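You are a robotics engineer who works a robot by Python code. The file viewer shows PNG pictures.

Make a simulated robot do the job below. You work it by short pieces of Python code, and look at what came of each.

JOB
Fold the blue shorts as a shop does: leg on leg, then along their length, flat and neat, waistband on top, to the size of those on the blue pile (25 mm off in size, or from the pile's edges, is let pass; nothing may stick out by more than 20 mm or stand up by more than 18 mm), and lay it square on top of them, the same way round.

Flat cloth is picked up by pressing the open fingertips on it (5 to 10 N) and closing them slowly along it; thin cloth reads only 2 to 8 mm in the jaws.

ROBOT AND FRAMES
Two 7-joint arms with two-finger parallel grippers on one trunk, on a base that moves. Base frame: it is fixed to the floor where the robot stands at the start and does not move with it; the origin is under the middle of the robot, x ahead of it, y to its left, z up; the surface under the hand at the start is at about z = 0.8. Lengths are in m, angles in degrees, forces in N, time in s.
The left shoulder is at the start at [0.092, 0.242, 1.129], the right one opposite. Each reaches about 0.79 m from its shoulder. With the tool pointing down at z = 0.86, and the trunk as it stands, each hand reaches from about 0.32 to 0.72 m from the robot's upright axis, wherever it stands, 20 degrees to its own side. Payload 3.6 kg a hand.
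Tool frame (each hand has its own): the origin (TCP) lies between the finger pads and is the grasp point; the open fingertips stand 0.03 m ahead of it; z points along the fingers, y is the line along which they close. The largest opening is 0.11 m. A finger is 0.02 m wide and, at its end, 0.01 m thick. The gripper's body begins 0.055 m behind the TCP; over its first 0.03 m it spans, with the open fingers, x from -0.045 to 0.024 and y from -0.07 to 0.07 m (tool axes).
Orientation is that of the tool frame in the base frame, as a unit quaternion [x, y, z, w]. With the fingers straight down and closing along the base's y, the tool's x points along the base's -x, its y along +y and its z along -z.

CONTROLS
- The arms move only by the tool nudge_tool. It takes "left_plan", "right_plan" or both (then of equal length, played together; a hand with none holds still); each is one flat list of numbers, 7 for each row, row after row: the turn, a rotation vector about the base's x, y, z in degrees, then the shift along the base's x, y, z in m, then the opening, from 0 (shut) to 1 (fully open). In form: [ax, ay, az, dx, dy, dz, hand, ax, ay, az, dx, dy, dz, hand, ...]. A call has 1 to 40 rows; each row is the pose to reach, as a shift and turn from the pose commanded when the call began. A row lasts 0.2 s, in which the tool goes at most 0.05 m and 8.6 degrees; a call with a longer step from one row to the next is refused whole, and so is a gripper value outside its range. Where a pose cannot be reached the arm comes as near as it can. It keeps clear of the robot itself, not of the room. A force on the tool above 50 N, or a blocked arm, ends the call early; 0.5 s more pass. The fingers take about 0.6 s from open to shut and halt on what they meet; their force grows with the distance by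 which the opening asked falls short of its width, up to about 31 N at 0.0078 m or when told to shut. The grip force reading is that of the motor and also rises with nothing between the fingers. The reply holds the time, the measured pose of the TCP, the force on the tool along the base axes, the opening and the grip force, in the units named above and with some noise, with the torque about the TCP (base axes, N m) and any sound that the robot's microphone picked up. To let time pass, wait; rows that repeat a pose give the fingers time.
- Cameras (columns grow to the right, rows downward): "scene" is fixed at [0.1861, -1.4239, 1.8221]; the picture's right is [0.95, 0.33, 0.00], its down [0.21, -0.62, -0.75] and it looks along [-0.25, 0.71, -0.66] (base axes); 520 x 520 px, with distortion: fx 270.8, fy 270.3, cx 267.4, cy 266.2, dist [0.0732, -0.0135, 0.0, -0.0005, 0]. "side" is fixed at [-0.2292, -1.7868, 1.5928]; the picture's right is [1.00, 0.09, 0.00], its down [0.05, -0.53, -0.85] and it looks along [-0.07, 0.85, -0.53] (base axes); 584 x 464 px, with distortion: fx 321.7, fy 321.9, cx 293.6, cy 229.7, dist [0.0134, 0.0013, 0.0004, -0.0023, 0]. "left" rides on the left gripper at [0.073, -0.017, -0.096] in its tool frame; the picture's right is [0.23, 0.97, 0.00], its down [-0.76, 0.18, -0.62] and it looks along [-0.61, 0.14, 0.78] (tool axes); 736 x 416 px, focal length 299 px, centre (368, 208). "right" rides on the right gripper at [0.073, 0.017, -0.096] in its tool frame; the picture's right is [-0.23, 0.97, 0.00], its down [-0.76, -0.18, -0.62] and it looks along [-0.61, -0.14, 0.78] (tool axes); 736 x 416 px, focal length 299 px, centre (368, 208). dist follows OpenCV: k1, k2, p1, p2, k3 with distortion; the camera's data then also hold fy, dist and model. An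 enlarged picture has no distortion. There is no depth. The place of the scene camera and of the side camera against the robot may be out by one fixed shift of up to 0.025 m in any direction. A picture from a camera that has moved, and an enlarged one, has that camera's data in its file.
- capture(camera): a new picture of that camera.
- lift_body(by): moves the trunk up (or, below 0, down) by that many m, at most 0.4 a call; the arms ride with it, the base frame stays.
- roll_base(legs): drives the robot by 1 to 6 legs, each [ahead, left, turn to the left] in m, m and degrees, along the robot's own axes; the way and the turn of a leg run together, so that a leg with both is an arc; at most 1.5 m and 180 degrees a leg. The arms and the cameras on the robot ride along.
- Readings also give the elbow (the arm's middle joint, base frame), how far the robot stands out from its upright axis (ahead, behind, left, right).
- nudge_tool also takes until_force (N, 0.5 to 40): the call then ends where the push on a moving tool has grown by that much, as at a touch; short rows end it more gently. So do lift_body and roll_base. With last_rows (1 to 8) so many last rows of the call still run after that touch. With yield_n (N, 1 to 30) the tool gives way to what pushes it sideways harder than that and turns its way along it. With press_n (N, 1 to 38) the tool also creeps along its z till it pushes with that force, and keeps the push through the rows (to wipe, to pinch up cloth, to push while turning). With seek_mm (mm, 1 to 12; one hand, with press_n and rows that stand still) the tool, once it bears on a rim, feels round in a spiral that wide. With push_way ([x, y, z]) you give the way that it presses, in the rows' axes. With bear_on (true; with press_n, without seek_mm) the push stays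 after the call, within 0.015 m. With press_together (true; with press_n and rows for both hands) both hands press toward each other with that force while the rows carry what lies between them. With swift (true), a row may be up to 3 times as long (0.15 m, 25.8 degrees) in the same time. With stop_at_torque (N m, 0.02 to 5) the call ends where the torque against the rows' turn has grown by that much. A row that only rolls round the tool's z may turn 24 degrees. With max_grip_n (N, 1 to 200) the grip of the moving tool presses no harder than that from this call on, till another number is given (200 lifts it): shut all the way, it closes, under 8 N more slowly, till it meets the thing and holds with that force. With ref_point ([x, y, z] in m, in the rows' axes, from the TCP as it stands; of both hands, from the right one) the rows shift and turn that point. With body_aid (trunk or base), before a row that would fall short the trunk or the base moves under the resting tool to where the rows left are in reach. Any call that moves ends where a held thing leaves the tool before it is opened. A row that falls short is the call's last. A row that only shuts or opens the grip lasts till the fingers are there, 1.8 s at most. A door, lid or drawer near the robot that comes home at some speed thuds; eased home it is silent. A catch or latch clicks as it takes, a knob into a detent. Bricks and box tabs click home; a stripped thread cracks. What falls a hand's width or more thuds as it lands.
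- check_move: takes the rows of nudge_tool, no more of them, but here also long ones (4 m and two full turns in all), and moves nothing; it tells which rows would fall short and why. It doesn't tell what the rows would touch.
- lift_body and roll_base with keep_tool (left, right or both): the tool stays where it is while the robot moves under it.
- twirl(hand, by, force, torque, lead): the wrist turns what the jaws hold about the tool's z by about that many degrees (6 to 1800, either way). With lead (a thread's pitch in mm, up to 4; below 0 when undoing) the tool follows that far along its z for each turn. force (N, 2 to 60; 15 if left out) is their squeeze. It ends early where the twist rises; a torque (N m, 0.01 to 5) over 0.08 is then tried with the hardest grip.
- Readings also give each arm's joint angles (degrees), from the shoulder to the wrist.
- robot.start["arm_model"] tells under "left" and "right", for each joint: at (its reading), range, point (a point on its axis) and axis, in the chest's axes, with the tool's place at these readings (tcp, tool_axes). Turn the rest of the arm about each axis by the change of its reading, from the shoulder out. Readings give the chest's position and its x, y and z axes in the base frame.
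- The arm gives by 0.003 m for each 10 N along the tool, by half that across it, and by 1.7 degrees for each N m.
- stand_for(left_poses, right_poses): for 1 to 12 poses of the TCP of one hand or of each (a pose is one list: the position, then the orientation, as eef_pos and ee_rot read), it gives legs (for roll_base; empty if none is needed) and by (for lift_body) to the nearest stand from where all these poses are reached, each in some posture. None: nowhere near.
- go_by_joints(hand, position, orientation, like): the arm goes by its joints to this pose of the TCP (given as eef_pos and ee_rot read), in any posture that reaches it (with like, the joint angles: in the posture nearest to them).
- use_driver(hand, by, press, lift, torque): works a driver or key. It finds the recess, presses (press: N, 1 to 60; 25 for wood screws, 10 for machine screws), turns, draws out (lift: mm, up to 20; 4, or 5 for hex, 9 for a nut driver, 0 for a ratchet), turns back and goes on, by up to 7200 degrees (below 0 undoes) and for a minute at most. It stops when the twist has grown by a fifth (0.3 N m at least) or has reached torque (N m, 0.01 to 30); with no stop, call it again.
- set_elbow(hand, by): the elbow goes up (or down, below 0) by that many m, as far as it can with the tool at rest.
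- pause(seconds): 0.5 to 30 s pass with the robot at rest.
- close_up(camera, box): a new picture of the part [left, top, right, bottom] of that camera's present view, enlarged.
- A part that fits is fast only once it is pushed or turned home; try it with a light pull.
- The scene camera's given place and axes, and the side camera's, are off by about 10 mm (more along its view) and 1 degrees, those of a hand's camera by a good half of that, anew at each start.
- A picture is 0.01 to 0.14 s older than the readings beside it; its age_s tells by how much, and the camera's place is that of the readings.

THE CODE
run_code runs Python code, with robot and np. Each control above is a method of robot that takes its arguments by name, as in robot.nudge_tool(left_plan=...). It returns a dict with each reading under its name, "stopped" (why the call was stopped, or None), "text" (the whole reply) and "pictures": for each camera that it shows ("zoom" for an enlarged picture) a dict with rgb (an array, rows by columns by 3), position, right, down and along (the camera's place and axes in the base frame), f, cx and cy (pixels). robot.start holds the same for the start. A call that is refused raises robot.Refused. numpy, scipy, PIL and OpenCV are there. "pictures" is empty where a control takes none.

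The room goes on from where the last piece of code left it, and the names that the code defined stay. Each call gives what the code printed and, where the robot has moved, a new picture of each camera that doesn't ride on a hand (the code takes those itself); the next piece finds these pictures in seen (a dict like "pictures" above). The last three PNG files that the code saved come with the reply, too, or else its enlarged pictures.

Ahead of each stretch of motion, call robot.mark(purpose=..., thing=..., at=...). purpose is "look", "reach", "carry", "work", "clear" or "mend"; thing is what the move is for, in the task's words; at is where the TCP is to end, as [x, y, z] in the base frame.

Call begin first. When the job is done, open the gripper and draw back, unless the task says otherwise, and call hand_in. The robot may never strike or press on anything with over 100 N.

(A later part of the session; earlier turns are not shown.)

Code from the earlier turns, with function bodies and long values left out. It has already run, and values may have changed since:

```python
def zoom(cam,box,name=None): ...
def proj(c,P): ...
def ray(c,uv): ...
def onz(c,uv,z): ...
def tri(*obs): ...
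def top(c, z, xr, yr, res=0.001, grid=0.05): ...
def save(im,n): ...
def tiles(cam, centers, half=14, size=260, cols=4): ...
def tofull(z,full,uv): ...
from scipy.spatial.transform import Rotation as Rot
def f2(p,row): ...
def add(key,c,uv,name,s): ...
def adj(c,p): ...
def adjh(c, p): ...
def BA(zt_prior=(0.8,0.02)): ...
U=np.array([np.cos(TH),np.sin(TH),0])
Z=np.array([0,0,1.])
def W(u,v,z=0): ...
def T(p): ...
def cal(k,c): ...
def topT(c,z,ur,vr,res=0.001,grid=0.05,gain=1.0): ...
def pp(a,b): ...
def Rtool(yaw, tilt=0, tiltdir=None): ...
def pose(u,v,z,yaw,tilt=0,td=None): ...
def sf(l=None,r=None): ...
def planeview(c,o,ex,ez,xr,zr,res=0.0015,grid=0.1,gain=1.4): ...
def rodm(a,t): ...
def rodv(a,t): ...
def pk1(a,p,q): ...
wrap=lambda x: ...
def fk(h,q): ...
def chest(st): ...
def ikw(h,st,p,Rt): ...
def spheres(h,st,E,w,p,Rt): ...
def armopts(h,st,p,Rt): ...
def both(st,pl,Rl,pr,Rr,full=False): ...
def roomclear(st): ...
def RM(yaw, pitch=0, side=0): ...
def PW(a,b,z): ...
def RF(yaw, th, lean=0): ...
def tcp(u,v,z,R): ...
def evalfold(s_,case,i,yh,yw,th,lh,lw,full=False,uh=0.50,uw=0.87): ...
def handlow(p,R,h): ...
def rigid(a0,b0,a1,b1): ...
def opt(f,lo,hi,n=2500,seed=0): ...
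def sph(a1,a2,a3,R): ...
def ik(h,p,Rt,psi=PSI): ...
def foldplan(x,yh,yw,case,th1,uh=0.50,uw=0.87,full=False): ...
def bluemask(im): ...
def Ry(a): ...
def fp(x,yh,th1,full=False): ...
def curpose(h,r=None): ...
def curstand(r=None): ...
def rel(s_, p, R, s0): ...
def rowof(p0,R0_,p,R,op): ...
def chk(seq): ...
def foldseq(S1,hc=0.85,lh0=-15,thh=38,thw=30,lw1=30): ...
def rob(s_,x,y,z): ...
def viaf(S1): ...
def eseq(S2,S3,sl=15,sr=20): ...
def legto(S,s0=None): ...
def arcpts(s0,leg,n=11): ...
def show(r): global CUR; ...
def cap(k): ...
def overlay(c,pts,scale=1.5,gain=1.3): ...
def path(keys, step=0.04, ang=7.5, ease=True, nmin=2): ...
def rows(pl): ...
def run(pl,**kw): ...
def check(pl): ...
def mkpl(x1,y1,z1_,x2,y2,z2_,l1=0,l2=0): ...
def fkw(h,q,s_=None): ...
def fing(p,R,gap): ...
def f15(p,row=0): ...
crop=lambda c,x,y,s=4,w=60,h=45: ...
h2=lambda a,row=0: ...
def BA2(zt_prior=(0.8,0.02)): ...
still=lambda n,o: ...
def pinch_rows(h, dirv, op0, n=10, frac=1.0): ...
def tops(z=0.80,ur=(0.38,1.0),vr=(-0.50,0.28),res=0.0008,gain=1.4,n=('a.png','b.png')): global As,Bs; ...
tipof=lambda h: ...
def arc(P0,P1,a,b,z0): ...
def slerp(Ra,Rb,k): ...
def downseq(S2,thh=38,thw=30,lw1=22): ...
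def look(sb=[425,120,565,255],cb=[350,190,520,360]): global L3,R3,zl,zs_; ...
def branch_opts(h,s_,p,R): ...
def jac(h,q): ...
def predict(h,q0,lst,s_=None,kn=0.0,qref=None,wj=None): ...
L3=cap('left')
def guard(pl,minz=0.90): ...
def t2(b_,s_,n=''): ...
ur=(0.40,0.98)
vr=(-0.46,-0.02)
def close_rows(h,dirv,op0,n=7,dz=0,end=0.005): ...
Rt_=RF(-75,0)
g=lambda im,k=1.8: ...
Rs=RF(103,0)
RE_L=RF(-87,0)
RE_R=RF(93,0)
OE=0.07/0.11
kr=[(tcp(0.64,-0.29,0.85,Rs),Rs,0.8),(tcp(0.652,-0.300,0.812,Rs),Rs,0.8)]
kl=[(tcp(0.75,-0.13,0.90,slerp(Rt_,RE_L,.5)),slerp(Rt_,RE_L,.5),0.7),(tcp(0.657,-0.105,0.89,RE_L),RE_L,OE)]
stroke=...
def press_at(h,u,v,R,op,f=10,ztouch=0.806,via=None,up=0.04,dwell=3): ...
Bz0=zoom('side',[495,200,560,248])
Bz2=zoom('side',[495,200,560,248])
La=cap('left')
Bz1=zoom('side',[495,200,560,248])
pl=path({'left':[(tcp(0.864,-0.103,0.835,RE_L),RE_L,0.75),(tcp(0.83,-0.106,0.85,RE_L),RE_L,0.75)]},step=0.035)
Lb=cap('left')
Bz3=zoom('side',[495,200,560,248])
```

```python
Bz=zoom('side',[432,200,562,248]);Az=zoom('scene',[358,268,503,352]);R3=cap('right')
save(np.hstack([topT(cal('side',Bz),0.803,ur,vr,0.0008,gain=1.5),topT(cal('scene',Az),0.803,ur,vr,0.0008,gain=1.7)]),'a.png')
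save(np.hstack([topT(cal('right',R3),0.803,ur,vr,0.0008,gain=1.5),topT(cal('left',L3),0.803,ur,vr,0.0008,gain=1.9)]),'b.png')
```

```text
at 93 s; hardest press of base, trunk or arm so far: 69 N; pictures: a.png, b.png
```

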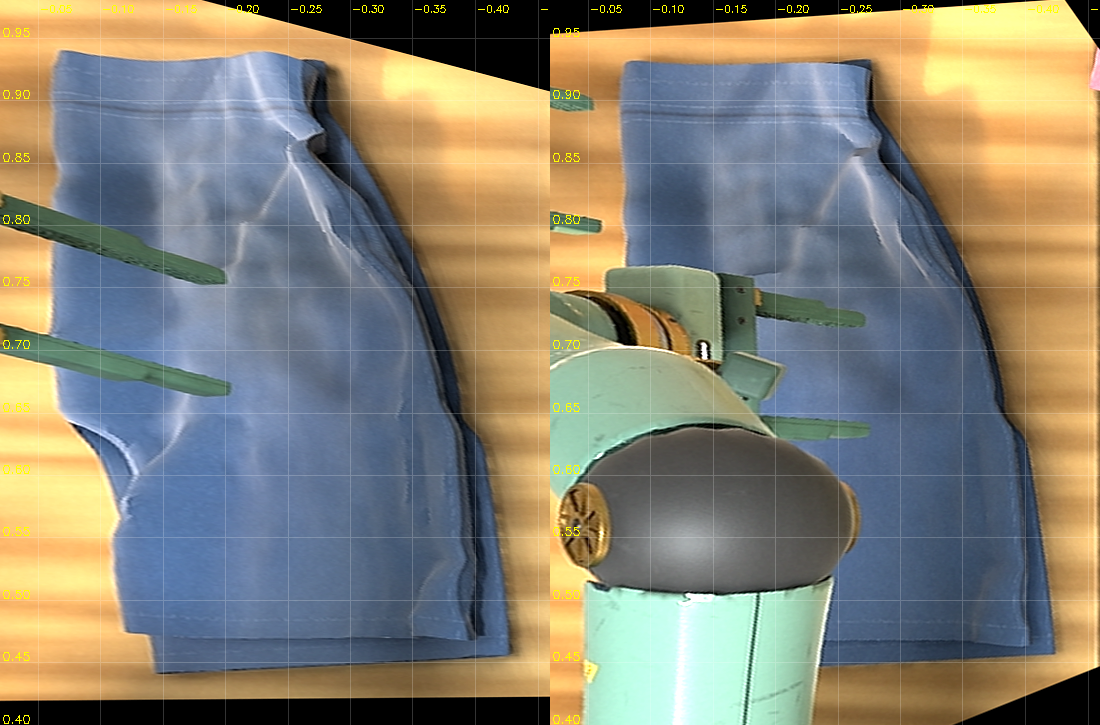

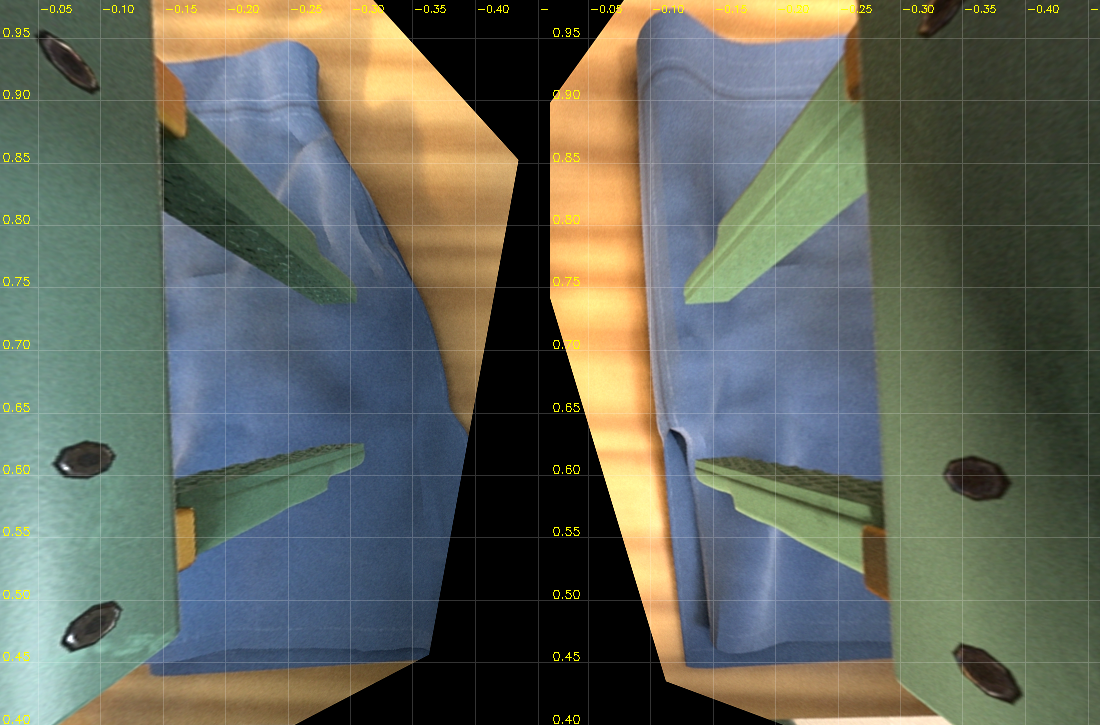

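```python
RE_L=RF(-87.5,0);RE_R=RF(92.5,0);OE=0.07/0.11
EL=np.array([0.657,-0.148]);ER=np.array([0.666,-0.346])
robot.mark(purpose='reach',thing='the blue shorts, at the line of the second fold',at=list(map(float,tcp(*EL,0.805,RE_L))))
kl=[(tcp(0.74,-0.125,0.875,RE_L),RE_L,0.7),(tcp(EL[0],EL[1]+0.003,0.85,RE_L),RE_L,OE),(tcp(*EL,0.809,RE_L),RE_L,OE)]
kr=[(tcp(*ER,0.872,RE_R),RE_R,OE),(tcp(*ER,0.85,RE_R),RE_R,OE),(tcp(*ER,0.811,RE_R),RE_R,OE)]
pl=path({'left':kl,'right':kr},step=0.03);guard(pl)
if 'every' in check(pl):
    run(pl)
    r=robot.nudge_tool(left_plan=still(5,OE),right_plan=still(5,OE),press_n=8,push_way=[0,0,-1]);show(r)
    look([425,180,565,255],[350,245,520,370])
```

```text
left elbow lowest [0.546 0.119 1.021] end [0.546 0.119 1.021] q [  71.   37.  -75.  111.  104. -115.   23.] margin 30.0 j 4 hand low 0.894 err 0.0
   right elbow lowest [ 0.578 -0.595  1.149] end [ 0.578 -0.595  1.149] q [ 104.   16. -115.   97.  111.  -78.    6.] margin 32.0 j 3 hand low 0.896 err 0.0
9 rows: every row is in reach
t 95.3 stopped None stand [ 0.198 -0.27  -3.5    0.021]
  left tcp [ 0.6562 -0.1483  0.8393] tip [ 0.656  -0.1482  0.8093] z [-0.01  0.   -1.  ] y [ 1.    0.05 -0.01] F [0.1, 0.0, 0.4] gap 0.0703 grip 0.1 q [  71   37  -76  108  105 -114   22]
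  right tcp [ 0.666  -0.3455  0.8412] tip [ 0.666  -0.3455  0.8112] z [-0.  0. -1.] y [-1.   -0.04  0.  ] F [0.2, 0.0, -0.2] gap 0.0696 grip 0.0 q [ 102   15 -114   94  112  -78    4]
t 96.6 stopped None stand [ 0.198 -0.27  -3.5    0.021]
  left tcp [ 0.6566 -0.1483  0.8327] tip [ 0.6566 -0.1482  0.8027] z [ 0.  0. -1.] y [1.   0.05 0.  ] F [-1.0, 1.9, 9.0] gap 0.0703 grip 0.1 q [  70   37  -76  108  103 -113   21]
  right tcp [ 0.6658 -0.346   0.836 ] tip [ 0.6659 -0.3459  0.806 ] z [ 0.  0. -1.] y [-1.   -0.04 -0.  ] F [1.0, -0.9, 7.8] gap 0.0696 grip 0.1 q [ 101   15 -114   94  111  -78    4]
at 97 s; hardest press of base, trunk or arm so far: 69 N; pictures: scene, side, a.png, b.png, c.png
```

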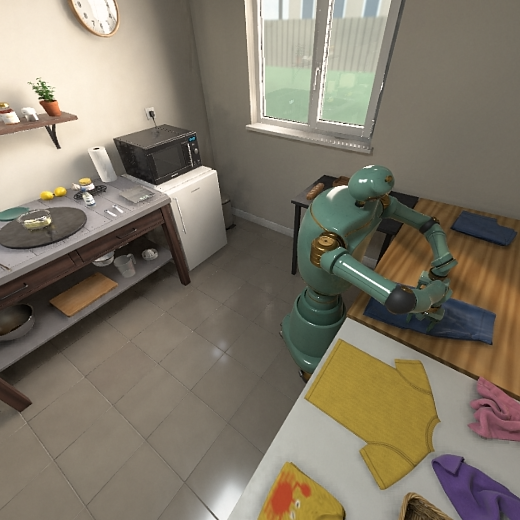

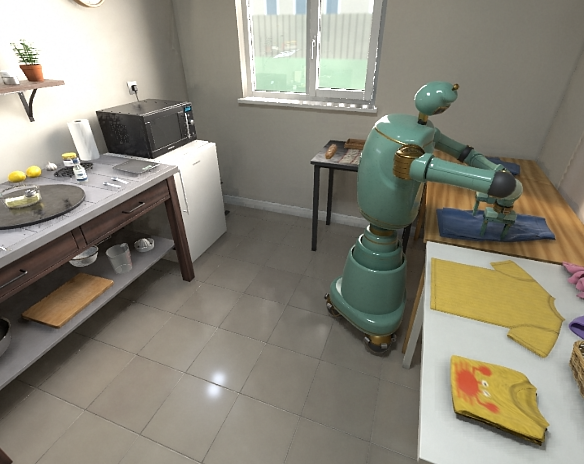

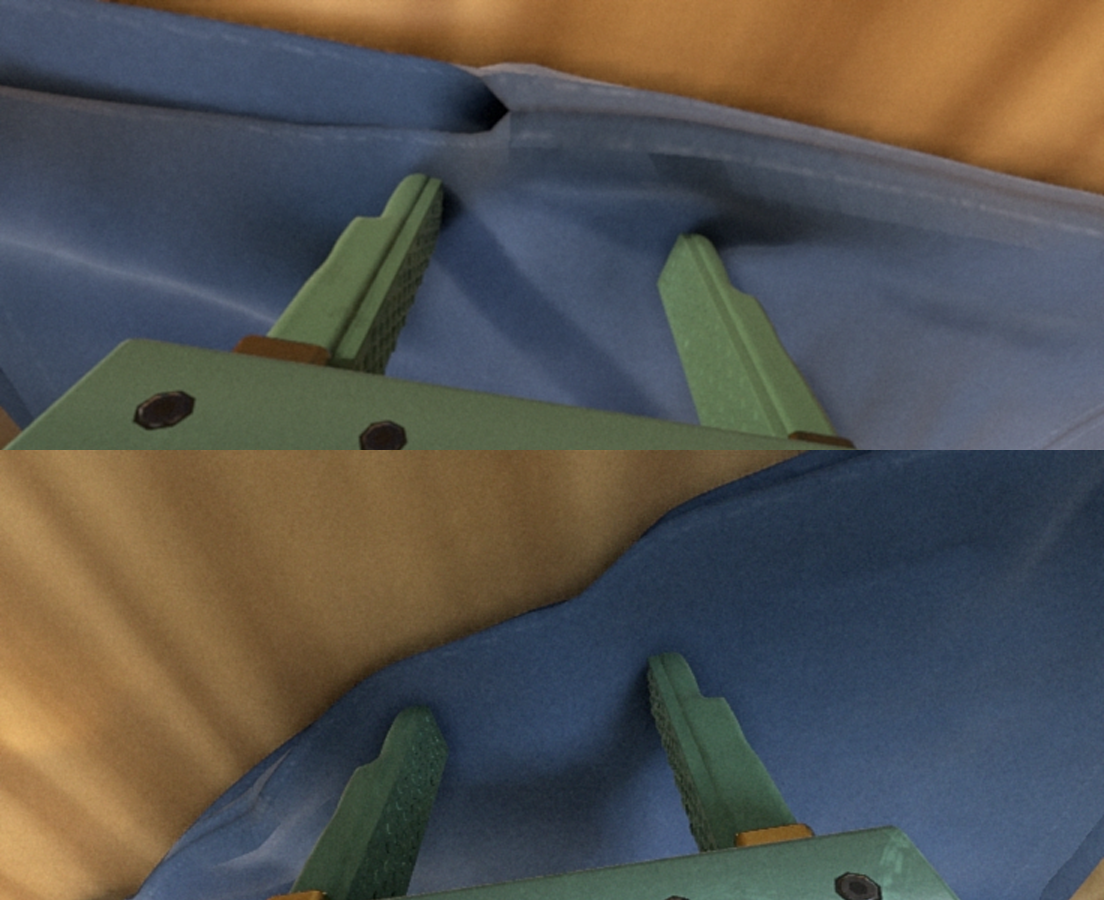

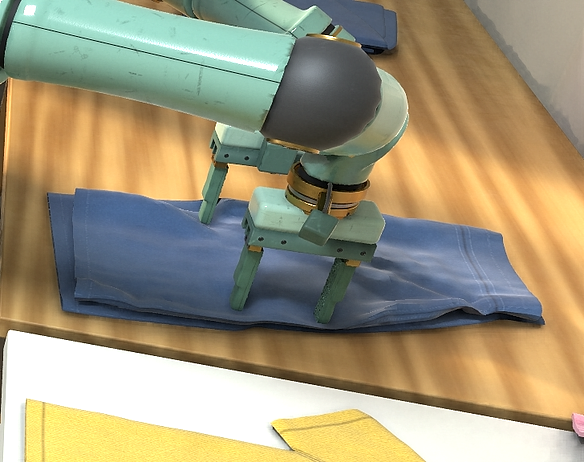

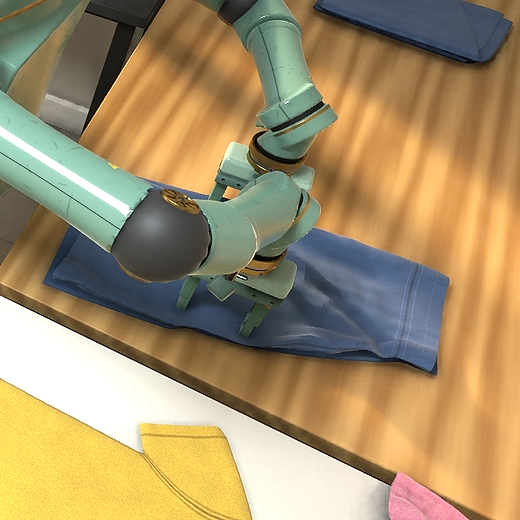

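```python
robot.mark(purpose='work',thing='pinch up the blue shorts along the second fold',at=list(map(float,curpose('left')[0])))
rw=[x for o in list(np.linspace(OE,0.12,9)[1:])+[0,0] for x in[0,0,0,0,0,0,float(o)]]
r=robot.nudge_tool(left_plan=rw,right_plan=rw,press_n=8,push_way=[0,0,-1]);show(r)
OPEN={'left':0.,'right':0.}
look([425,180,565,255],[350,245,520,370])
```

```text
t 99.6 stopped None stand [ 0.198 -0.27  -3.5    0.021]
  left tcp [ 0.6563 -0.1484  0.8342] tip [ 0.6564 -0.1486  0.8042] z [ 0. -0. -1.] y [1.   0.04 0.  ] F [1.3, -0.7, 8.5] gap 0.0084 grip 30.7 q [  70   37  -76  108  103 -113   20]
  right tcp [ 0.6655 -0.3451  0.8376] tip [ 0.6656 -0.3452  0.8076] z [ 0. -0. -1.] y [-1.   -0.04 -0.  ] F [-1.6, 0.4, 9.6] gap 0.0088 grip 29.9 q [ 102   15 -114   94  112  -78    4]
at 100 s; hardest press of base, trunk or arm so far: 69 N; pictures: scene, side, a.png, b.png, c.png
```

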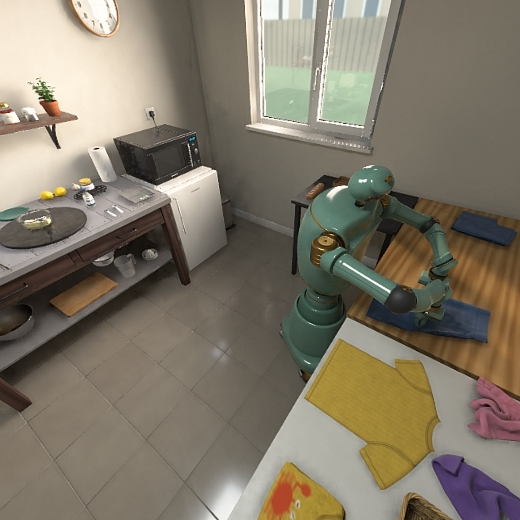

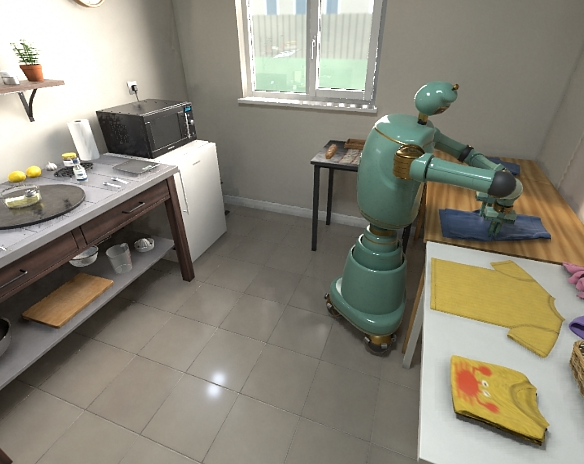

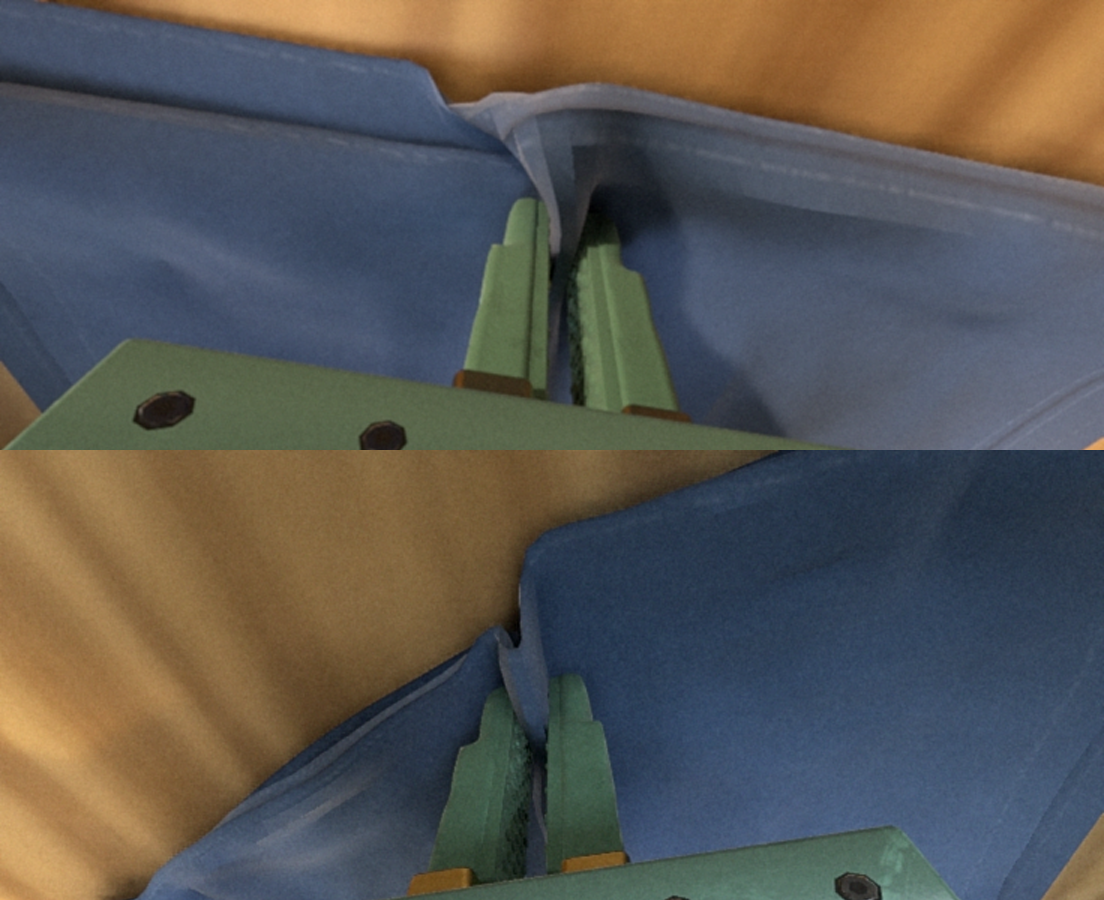

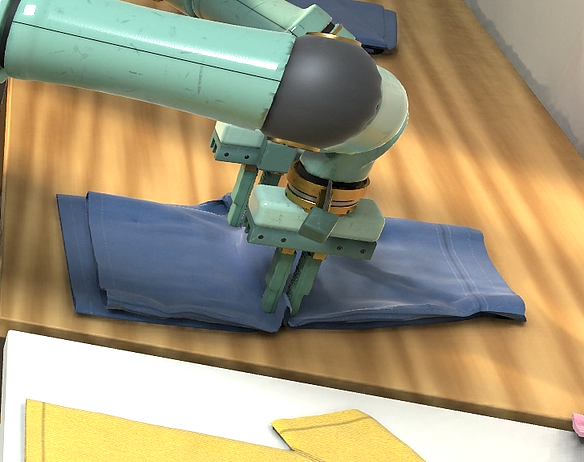

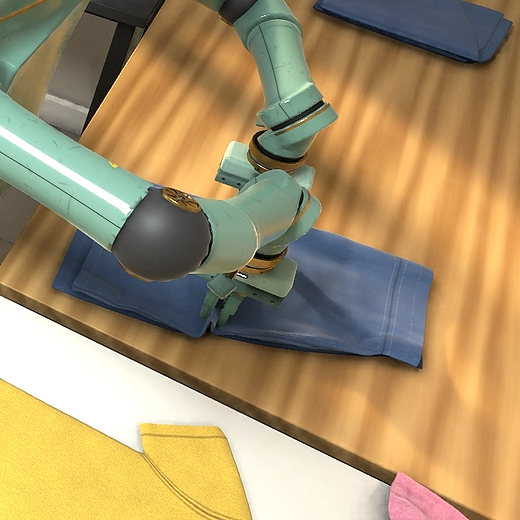

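```python
pL,RL=curpose('left');pR,RR=curpose('right')
robot.mark(purpose='work',thing='fold the blue shorts along their length',at=list(map(float,pL+0.26*Z)))
pl=path({'left':[(pL+0.10*Z,RL,0)],'right':[(pR+0.097*Z,RR,0)]},step=0.02);guard(pl)
if 'every' in check(pl):
    run(pl);look([425,160,565,255],[350,225,520,370])
```

```text
left elbow lowest [0.548 0.121 1.029] end [0.567 0.125 1.088] q [  86.   39.  -77.  115.  122. -121.   32.] margin 29.0 j 4 hand low 0.901 err 0.0
   right elbow lowest [ 0.578 -0.596  1.153] end [ 0.57  -0.605  1.209] q [ 115.   18. -110.  101.  124.  -85.    8.] margin 33.0 j 3 hand low 0.904 err 0.0
6 rows: every row is in reach
t 101.3 stopped None stand [ 0.198 -0.27  -3.5    0.02 ]
  left tcp [ 0.6565 -0.1485  0.9303] tip [ 0.6564 -0.1486  0.9003] z [-0. -0. -1.] y [ 1.    0.04 -0.  ] F [-0.2, -0.8, -0.8] gap 0.0073 grip 27.5 q [  86   39  -78  113  122 -120   29]
  right tcp [ 0.6659 -0.3462  0.931 ] tip [ 0.6658 -0.3461  0.901 ] z [-0.  0. -1.] y [-1.   -0.04  0.  ] F [0.6, 1.1, -1.0] gap 0.0077 grip 27.6 q [ 112   18 -110   98  125  -86    6]
at 101 s; hardest press of base, trunk or arm so far: 69 N; pictures: scene, side, a.png, b.png, c.png
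```

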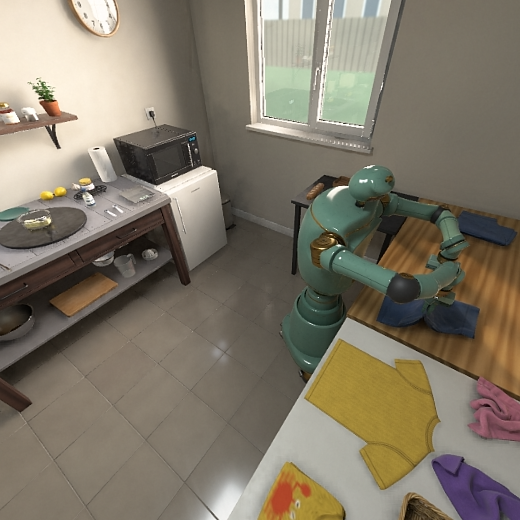

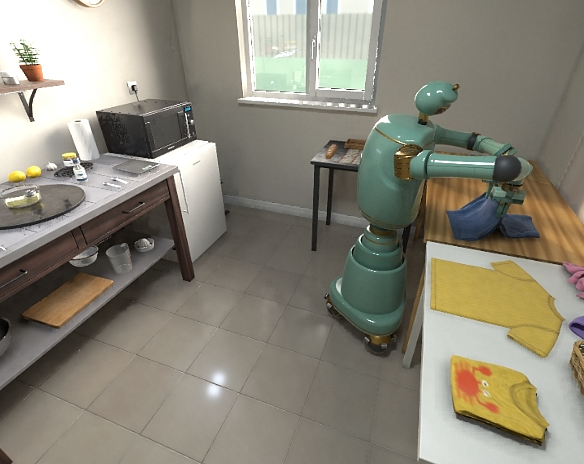

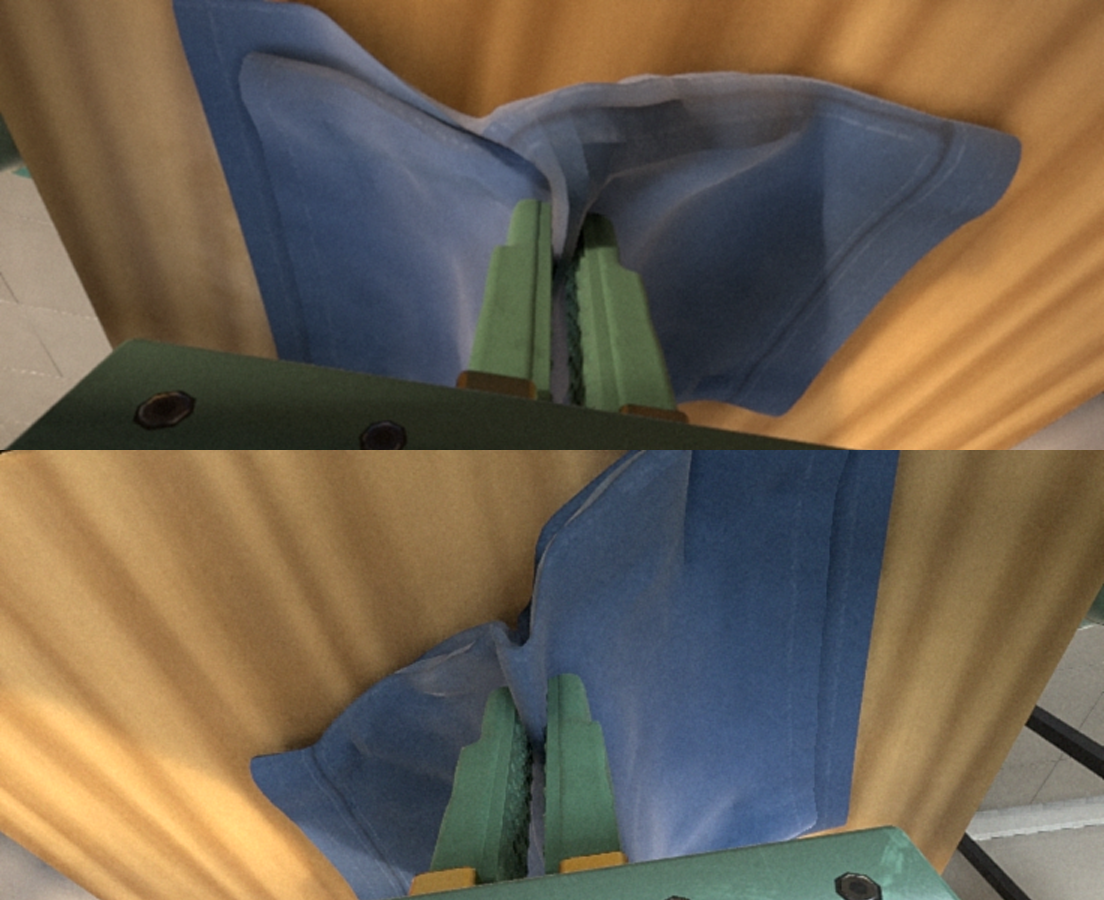

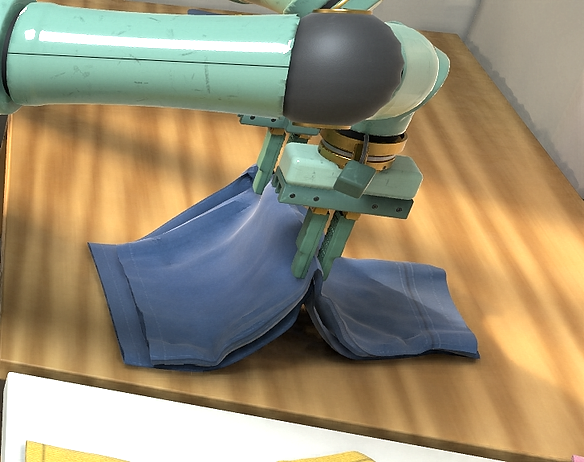

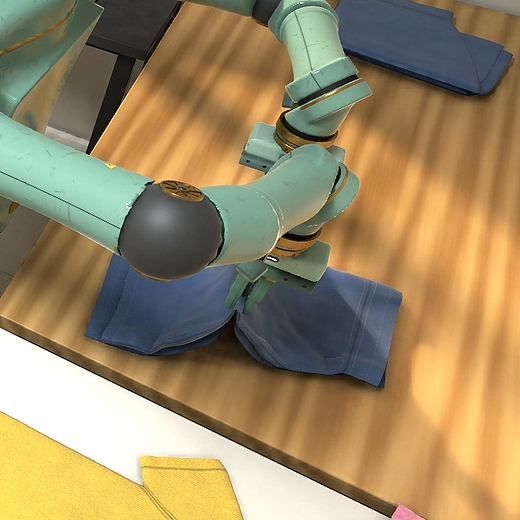

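```python
PO=np.array([0.652,0.535])
F180=Rot.from_euler('z',180,degrees=True).as_matrix()
def RP(h,pt,side,tw=0):
    R=Rot.from_euler('z',tw,degrees=True).as_matrix()@RM(-5,pt,side); return R if h=='left' else R@F180
def PT_(a,b,z,R): return PW(a,b,z)-0.03*R[:,2]
BL,BR=0.045,0.243
def laykeys(x):
    p0,sl0,sr0,p1,sl1,sr1=x;out=[]
    for a_,z_,k in[(0.265,1.055,0),(0.15,0.97,0.45),(0.03,0.84,1),(-0.02,0.87,1)]:
        Rl=RP('left',p0+(p1-p0)*k,sl0+(sl1-sl0)*k);Rr=RP('right',p0+(p1-p0)*k,sr0+(sr1-sr0)*k)
        out.append((PT_(a_,BL,z_,Rl),Rl,PT_(a_,BR,z_,Rr),Rr))
    return out
for S3 in[(0.255,0.135,52,0.09),(0.255,0.135,56,0.09),(0.255,0.145,56,0.09),(0.265,0.135,56,0.09),(0.255,0.135,60,0.09),(0.255,0.135,48,0.09)]:
    for x in[(75,25,20,50,15,15),(70,30,20,55,25,15),(70,15,10,55,10,10)]:
        print(S3,round(float(roomclear(S3)),3),x,[np.round(both(S3,*k,True)[1:3],3).tolist() for k in laykeys(x)])
```

```text
(0.255, 0.135, 52, 0.09) 0.022 (75, 25, 20, 50, 15, 15) [[0.039, -0.025], [0.049, 0.048], [0.018, 0.082], [0.014, 0.129]]
(0.255, 0.135, 52, 0.09) 0.022 (70, 30, 20, 55, 25, 15) [[0.049, -0.027], [0.063, 0.048], [0.035, 0.082], [0.031, 0.122]]
(0.255, 0.135, 52, 0.09) 0.022 (70, 15, 10, 55, 10, 10) [[0.017, -0.036], [0.032, 0.039], [-0.001, 0.075], [-0.002, 0.12]]
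(0.255, 0.135, 56, 0.09) 0.026 (75, 25, 20, 50, 15, 15) [[0.022, -0.008], [0.032, 0.064], [0.0, 0.096], [-0.001, 0.131]]
(0.255, 0.135, 56, 0.09) 0.026 (70, 30, 20, 55, 25, 15) [[0.031, -0.01], [0.047, 0.064], [0.021, 0.092], [0.018, 0.122]]
(0.255, 0.135, 56, 0.09) 0.026 (70, 15, 10, 55, 10, 10) [[-0.005, -0.019], [0.012, 0.054], [-0.026, 0.088], [-0.018, 0.124]]
(0.255, 0.145, 56, 0.09) 0.018 (75, 25, 20, 50, 15, 15) [[0.026, 0.0], [0.031, 0.072], [-0.001, 0.102], [-0.003, 0.127]]
(0.255, 0.145, 56, 0.09) 0.018 (70, 30, 20, 55, 25, 15) [[0.036, -0.002], [0.046, 0.072], [0.019, 0.092], [0.015, 0.122]]
(0.255, 0.145, 56, 0.09) 0.018 (70, 15, 10, 55, 10, 10) [[0.003, -0.011], [0.012, 0.062], [-0.026, 0.094], [-0.021, 0.124]]
(0.265, 0.135, 56, 0.09) 0.021 (75, 25, 20, 50, 15, 15) [[0.031, -0.003], [0.038, 0.07], [0.008, 0.102], [0.005, 0.126]]
(0.265, 0.135, 56, 0.09) 0.021 (70, 30, 20, 55, 25, 15) [[0.039, -0.005], [0.052, 0.07], [0.027, 0.092], [0.023, 0.122]]
(0.265, 0.135, 56, 0.09) 0.021 (70, 15, 10, 55, 10, 10) [[0.008, -0.013], [0.02, 0.061], [-0.012, 0.094], [-0.011, 0.124]]
(0.255, 0.135, 60, 0.09) 0.03 (75, 25, 20, 50, 15, 15) [[0.004, 0.009], [0.013, 0.08], [-0.021, 0.107], [-0.016, 0.122]]
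(0.255, 0.135, 60, 0.09) 0.03 (70, 30, 20, 55, 25, 15) [[0.013, 0.007], [0.03, 0.079], [0.005, 0.092], [0.005, 0.122]]
(0.255, 0.135, 60, 0.09) 0.03 (70, 15, 10, 55, 10, 10) [[-0.019, -0.003], [-0.013, 0.069], [-0.049, 0.094], [-0.039, 0.124]]
(0.255, 0.135, 48, 0.09) 0.016 (75, 25, 20, 50, 15, 15) [[0.057, -0.042], [0.066, 0.032], [0.034, 0.067], [0.028, 0.115]]
(0.255, 0.135, 48, 0.09) 0.016 (70, 30, 20, 55, 25, 15) [[0.066, -0.045], [0.079, 0.032], [0.05, 0.068], [0.043, 0.115]]
(0.255, 0.135, 48, 0.09) 0.016 (70, 15, 10, 55, 10, 10) [[0.034, -0.053], [0.05, 0.022], [0.018, 0.061], [0.014, 0.107]]
at 101 s; hardest press of base, trunk or arm so far: 69 N; pictures: none, as the robot has not moved
```

```python
robot.mark(purpose='work',thing='fold the blue shorts along their length',at=list(map(float,curpose('left')[0]+0.22*Z)))
r=robot.lift_body(by=0.07);show(r)
s0=curstand();S3=np.array([0.258,0.14,57,s0[3]])
sep=np.linalg.norm(curpose('left')[0]-curpose('right')[0]);print(sep)
BL=0.045;BR=BL+sep-0.002
pL,RL=curpose('left');pR,RR=curpose('right')
Rl=RP('left',62,12);Rr=RP('right',62,12)
cl=rel(S3,PT_(0.07,BL,1.125,Rl),Rl,s0);cr=rel(S3,PT_(0.07,BR,1.125,Rr),Rr,s0);print(T(cl[0]),T(cr[0]))
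def pairpath(A,B,n,lift):
    # both grips as one rigid bar: A,B = (tipL,RL,tipR,RR); lift(k) gives the share of the height, ease(k) of the rest
    m0=(A[0]+A[2])/2;m1=(B[0]+B[2])/2;d0=A[2]-A[0];d1=B[2]-B[0];an=np.arctan2(d0[0]*d1[1]-d0[1]*d1[0],d0[:2]@d1[:2]);kl=[];kr=[]
    for kz,k in lift:
        m=m0+(m1-m0)*np.array([k,k,kz]);d=Rot.from_euler('z',an*k).apply(d0*[1,1,0]);d=d/np.linalg.norm(d)*(np.linalg.norm(d0)*(1-k)+np.linalg.norm(d1)*k);d[2]=d0[2]*(1-k)+d1[2]*k
        Ra_=slerp(A[1],B[1],k);Rb_=slerp(A[3],B[3],k)
        kl.append((m-d/2-0.03*Ra_[:,2],Ra_,0));kr.append((m+d/2-0.03*Rb_[:,2],Rb_,0))
    return {'left':kl,'right':kr}
tipw=lambda p,R:p+0.03*R[:,2]
def nowpair(): return (tipw(*curpose('left')),curpose('left')[1],tipw(*curpose('right')),curpose('right')[1])
ks=pairpath(nowpair(),(tipw(*cl),cl[1],tipw(*cr),cr[1]),0,[(0.45,0.02),(0.78,0.2),(0.95,0.55),(1,1)])
pl=path(ks,step=0.025,ang=5);guard(pl)
if 'every' in check(pl):
    run(pl);look([440,100,580,255],[370,190,520,370])
```

```text
t 102.9 stopped None stand [ 0.198 -0.27  -3.5    0.09 ]
  left tcp [ 0.6574 -0.1482  0.9988] tip [ 0.6574 -0.1483  0.9688] z [-0. -0. -1.] y [ 1.    0.04 -0.  ] F [-0.3, -0.6, -1.1] gap 0.0073 grip 27.2 q [  94   38  -92  108  120 -105   19]
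  right tcp [ 0.6661 -0.3458  0.9993] tip [ 0.6661 -0.3457  0.9693] z [-0.  0. -1.] y [-1.   -0.04  0.  ] F [1.0, 0.8, -0.9] gap 0.0077 grip 27.5 q [ 102   18 -102   93  123  -94    6]
0.19774920985935696
[ 0.7921 -0.4351  1.1388] [ 0.8733 -0.6133  1.1388]
   left elbow lowest [0.572 0.128 1.214] end [ 0.573 -0.187  1.272] q [ 114.  -21. -104.   64.   82. -109.   54.] margin 2.0 j 2 hand low 1.071 err 0.0
   right elbow lowest [ 0.45  -0.776  1.204] end [ 0.45  -0.776  1.204] q [ 96.  58. -80.  94.  67. -45. -48.] margin 32.0 j 5 hand low 1.071 err 0.0
18 rows: every row is in reach
t 107.5 stopped None stand [ 0.198 -0.27  -3.5    0.091]
  left tcp [ 0.7915 -0.4372  1.1409] tip [ 0.8175 -0.432   1.1269] z [ 0.87  0.17 -0.47] y [0.43 0.2  0.88] F [1.4, -5.8, -2.7] gap 0.0066 grip 25.7 q [ 107  -22 -104   54   77 -102   45]
  right tcp [ 0.8718 -0.6128  1.1397] tip [ 0.898  -0.6077  1.126 ] z [ 0.87  0.17 -0.46] y [-0.42 -0.2  -0.88] F [-1.6, 4.6, -2.0] gap 0.007 grip 25.5 q [ 91  52 -80  85  70 -42 -55]
at 110 s; hardest press of base, trunk or arm so far: 69 N; pictures: scene, side, a.png, b.png, c.png
```

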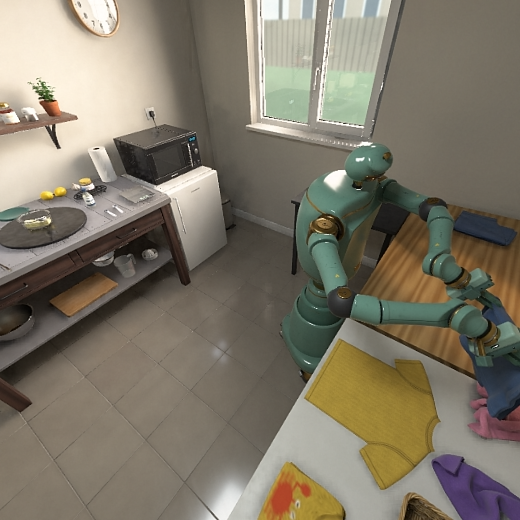

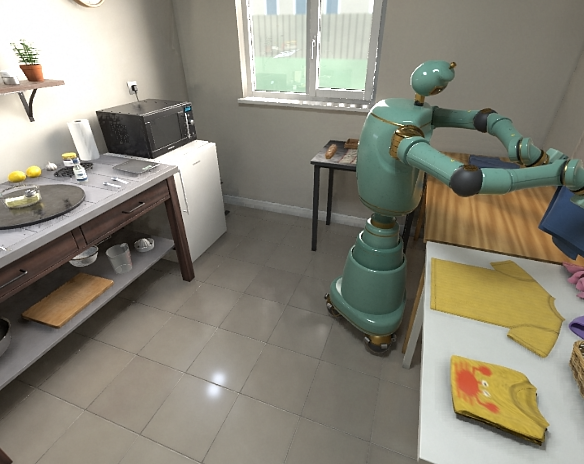

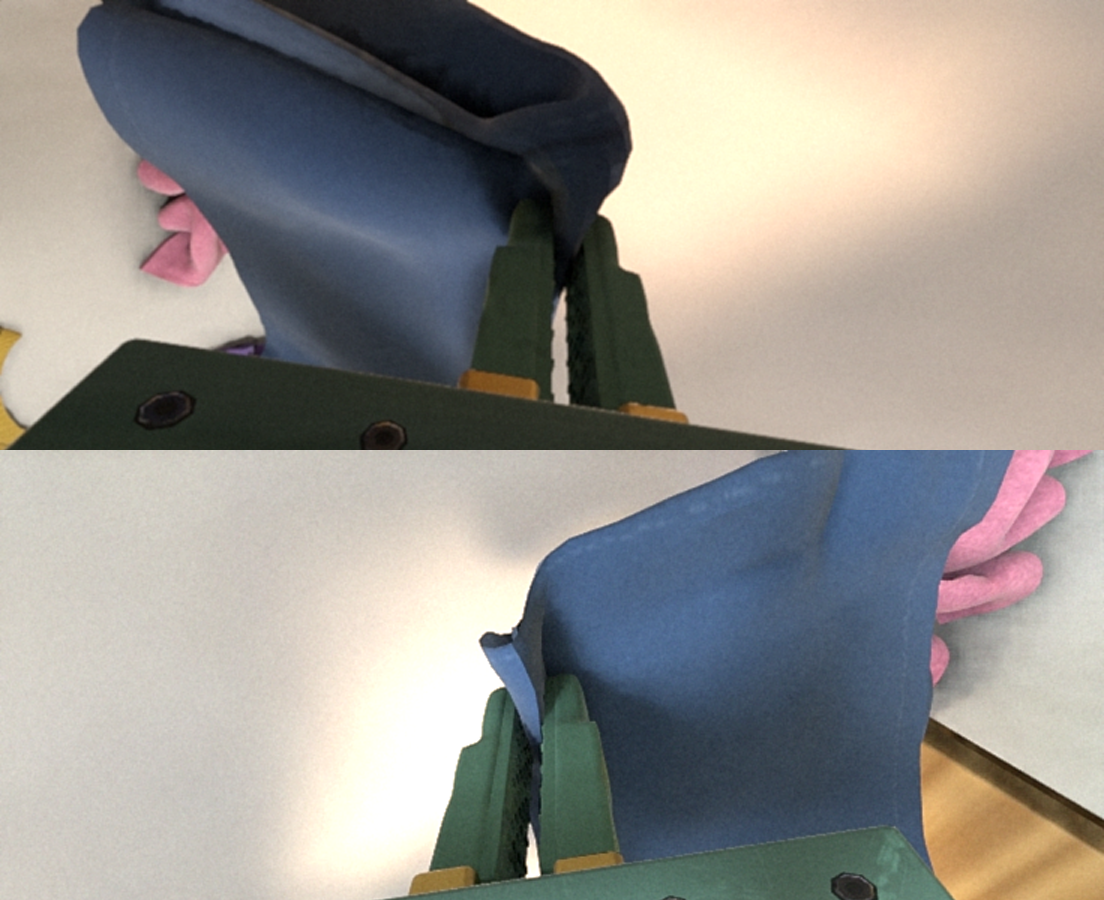

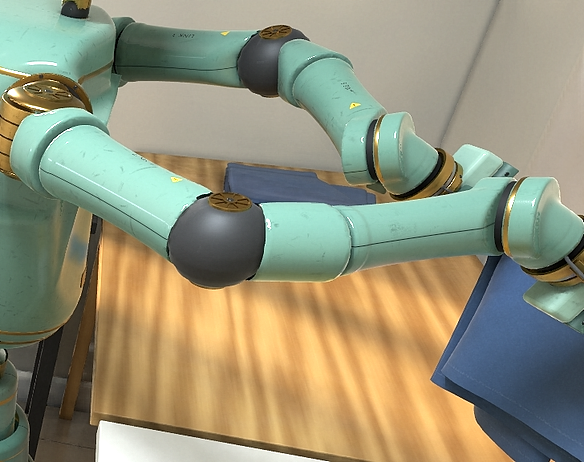

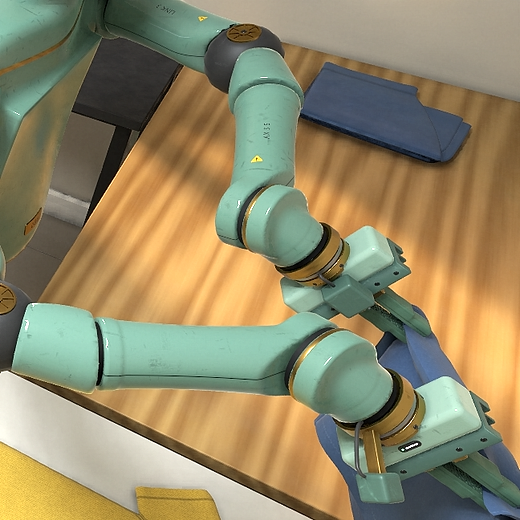

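```python
pL,RL=curpose('left');pR,RR=curpose('right');d=(pL-pR)/np.linalg.norm(pL-pR)
robot.mark(purpose='carry',thing='the folded blue shorts',at=list(map(float,pR+0.008*d)))
run({'right':[(pR+0.005*d,RR,0),(pR+0.009*d,RR,0)]})
look([520,170,584,300],[440,290,520,450])
s0=curstand()
for S3 in([0.258,0.14,57,s0[3]],[0.255,0.135,57,s0[3]]):
    leg=legto(S3);print(leg,[np.round([*s_[:3],roomclear(s_)],3).tolist() for s_ in arcpts(s0,leg,9)])
```

```text
t 110.8 stopped None stand [ 0.198 -0.27  -3.5    0.091]
  left tcp [ 0.7914 -0.4353  1.1399] tip [ 0.8175 -0.4301  1.1259] z [ 0.87  0.17 -0.47] y [0.43 0.19 0.88] F [0.2, -0.8, -2.5] gap 0.0066 grip 26.2 q [ 107  -22 -104   54   77 -103   45]
  right tcp [ 0.8698 -0.6045  1.1397] tip [ 0.896  -0.5995  1.1259] z [ 0.87  0.16 -0.46] y [-0.43 -0.2  -0.88] F [-0.2, -0.5, -2.4] gap 0.007 grip 25.6 q [ 90  52 -80  87  68 -44 -51]
[0.2493117527211627, 0.3552120018349489, 60.5] [[0.198, -0.27, -3.5, 0.02], [0.229, -0.225, 4.062, -0.03], [0.254, -0.177, 11.625, -0.03], [0.272, -0.126, 19.188, 0.016], [0.283, -0.073, 26.75, 0.004], [0.288, -0.019, 34.312, 0.0], [0.285, 0.035, 41.875, 0.003], [0.275, 0.088, 49.438, 0.013], [0.258, 0.14, 57.0, 0.021]]
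[0.24414564288290563, 0.35194785857298844, 60.5] [[0.198, -0.27, -3.5, 0.02], [0.228, -0.226, 4.062, -0.029], [0.253, -0.178, 11.625, -0.031], [0.27, -0.127, 19.188, 0.018], [0.281, -0.075, 26.75, 0.007], [0.285, -0.022, 34.312, 0.003], [0.282, 0.032, 41.875, 0.006], [0.272, 0.084, 49.438, 0.016], [0.255, 0.135, 57.0, 0.027]]
at 111 s; hardest press of base, trunk or arm so far: 69 N; pictures: scene, side, a.png, b.png, c.png
```

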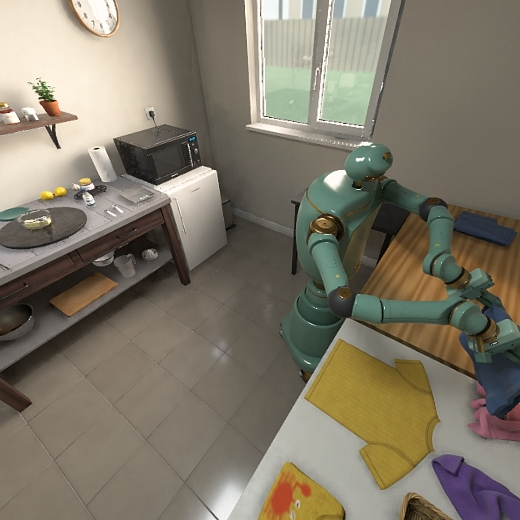

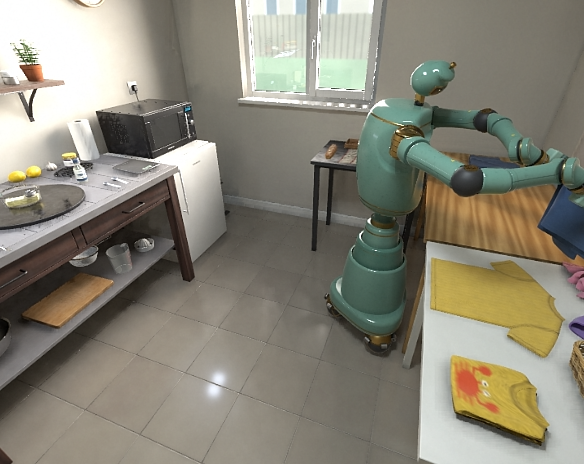

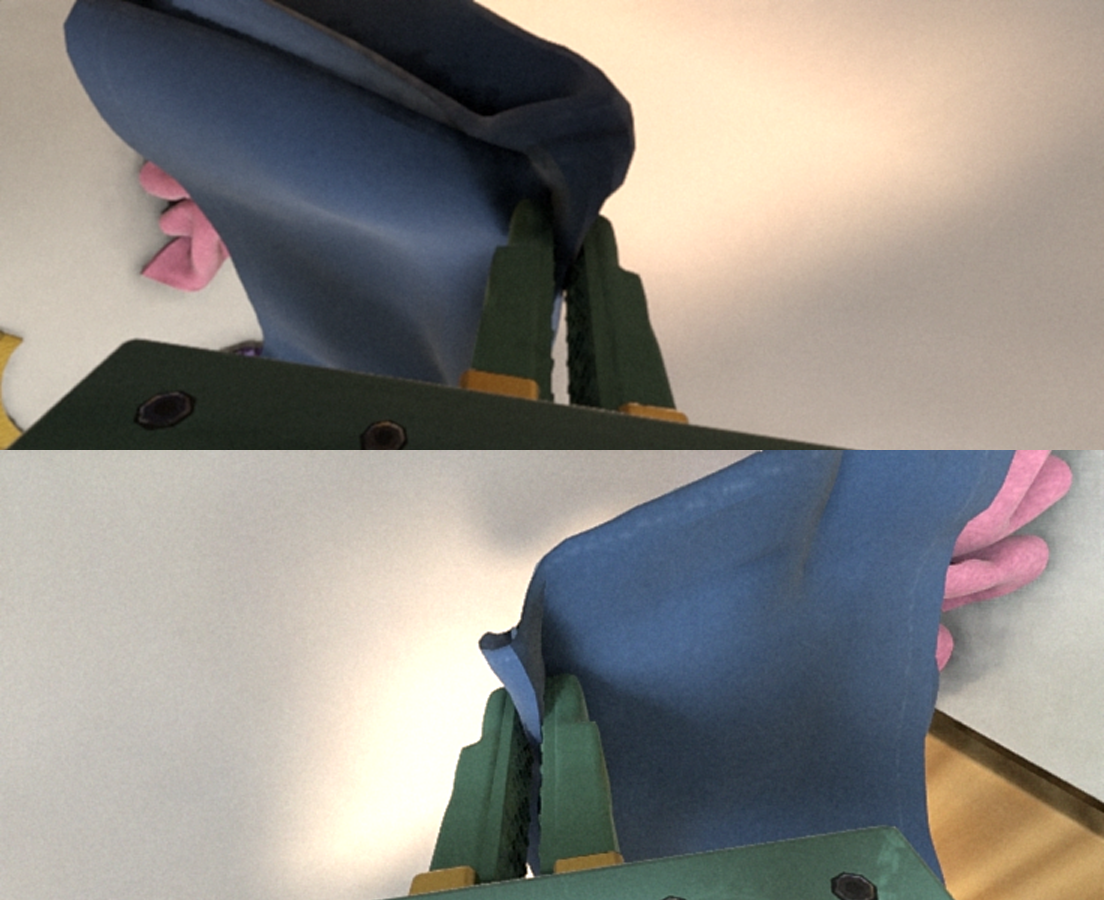

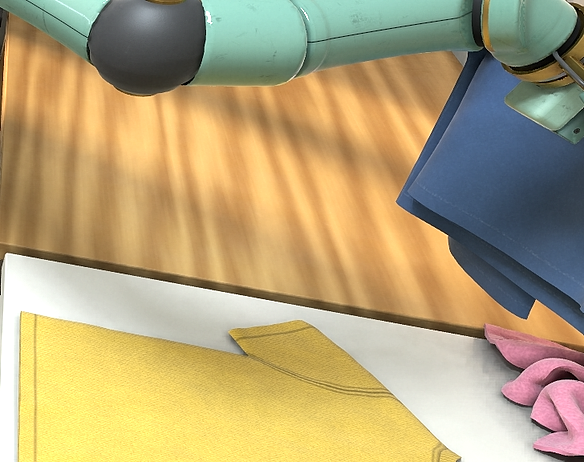

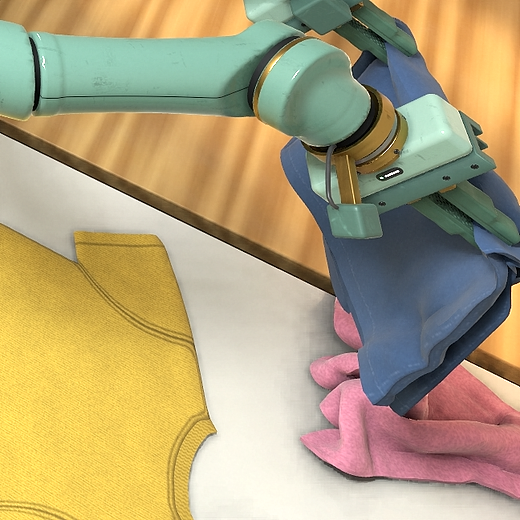

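```python
S3=np.array([0.255,0.137,57,s0[3]])
for mid in([0.20,-0.10,14,s0[3]],[0.195,-0.08,18,s0[3]],[0.19,-0.12,10,s0[3]]):
    l1=legto(mid);l2=legto(S3,np.array(mid))
    print(np.round(l1,3),np.round(l2,3),[round(float(roomclear(s_)),3) for s_ in arcpts(s0,l1,6)+arcpts(np.array(mid),l2,8)],max(s_[0] for s_ in arcpts(np.array(mid),l2,12)).round(3))
zz=zoom('side',[340,190,440,300]);save(g(zz['rgb'],1.6),'a.png')
save(planeview(cal('side',zz),W(s0[0],s0[1],0),U,Z,(-0.25,0.3),(0.4,0.95),res=0.001,grid=0.05),'b.png')
```

```text
[ 0.017  0.17  17.5  ] [ 0.187  0.165 43.   ] [0.02, 0.007, 0.0, 0.01, 0.033, 0.065, 0.065, 0.069, 0.054, 0.042, 0.034, 0.03, 0.03, 0.026] 0.259
[ 0.021  0.19  21.5  ] [ 0.183  0.138 39.   ] [0.02, 0.004, -0.001, 0.017, 0.049, 0.09, 0.09, 0.075, 0.061, 0.049, 0.04, 0.035, 0.032, 0.026] 0.256
[ 0.    0.15 13.5 ] [ 0.202  0.184 47.   ] [0.02, 0.013, 0.008, 0.014, 0.029, 0.053, 0.053, 0.074, 0.058, 0.044, 0.034, 0.029, 0.029, 0.026] 0.259
at 111 s; hardest press of base, trunk or arm so far: 69 N; pictures: a.png, b.png
```

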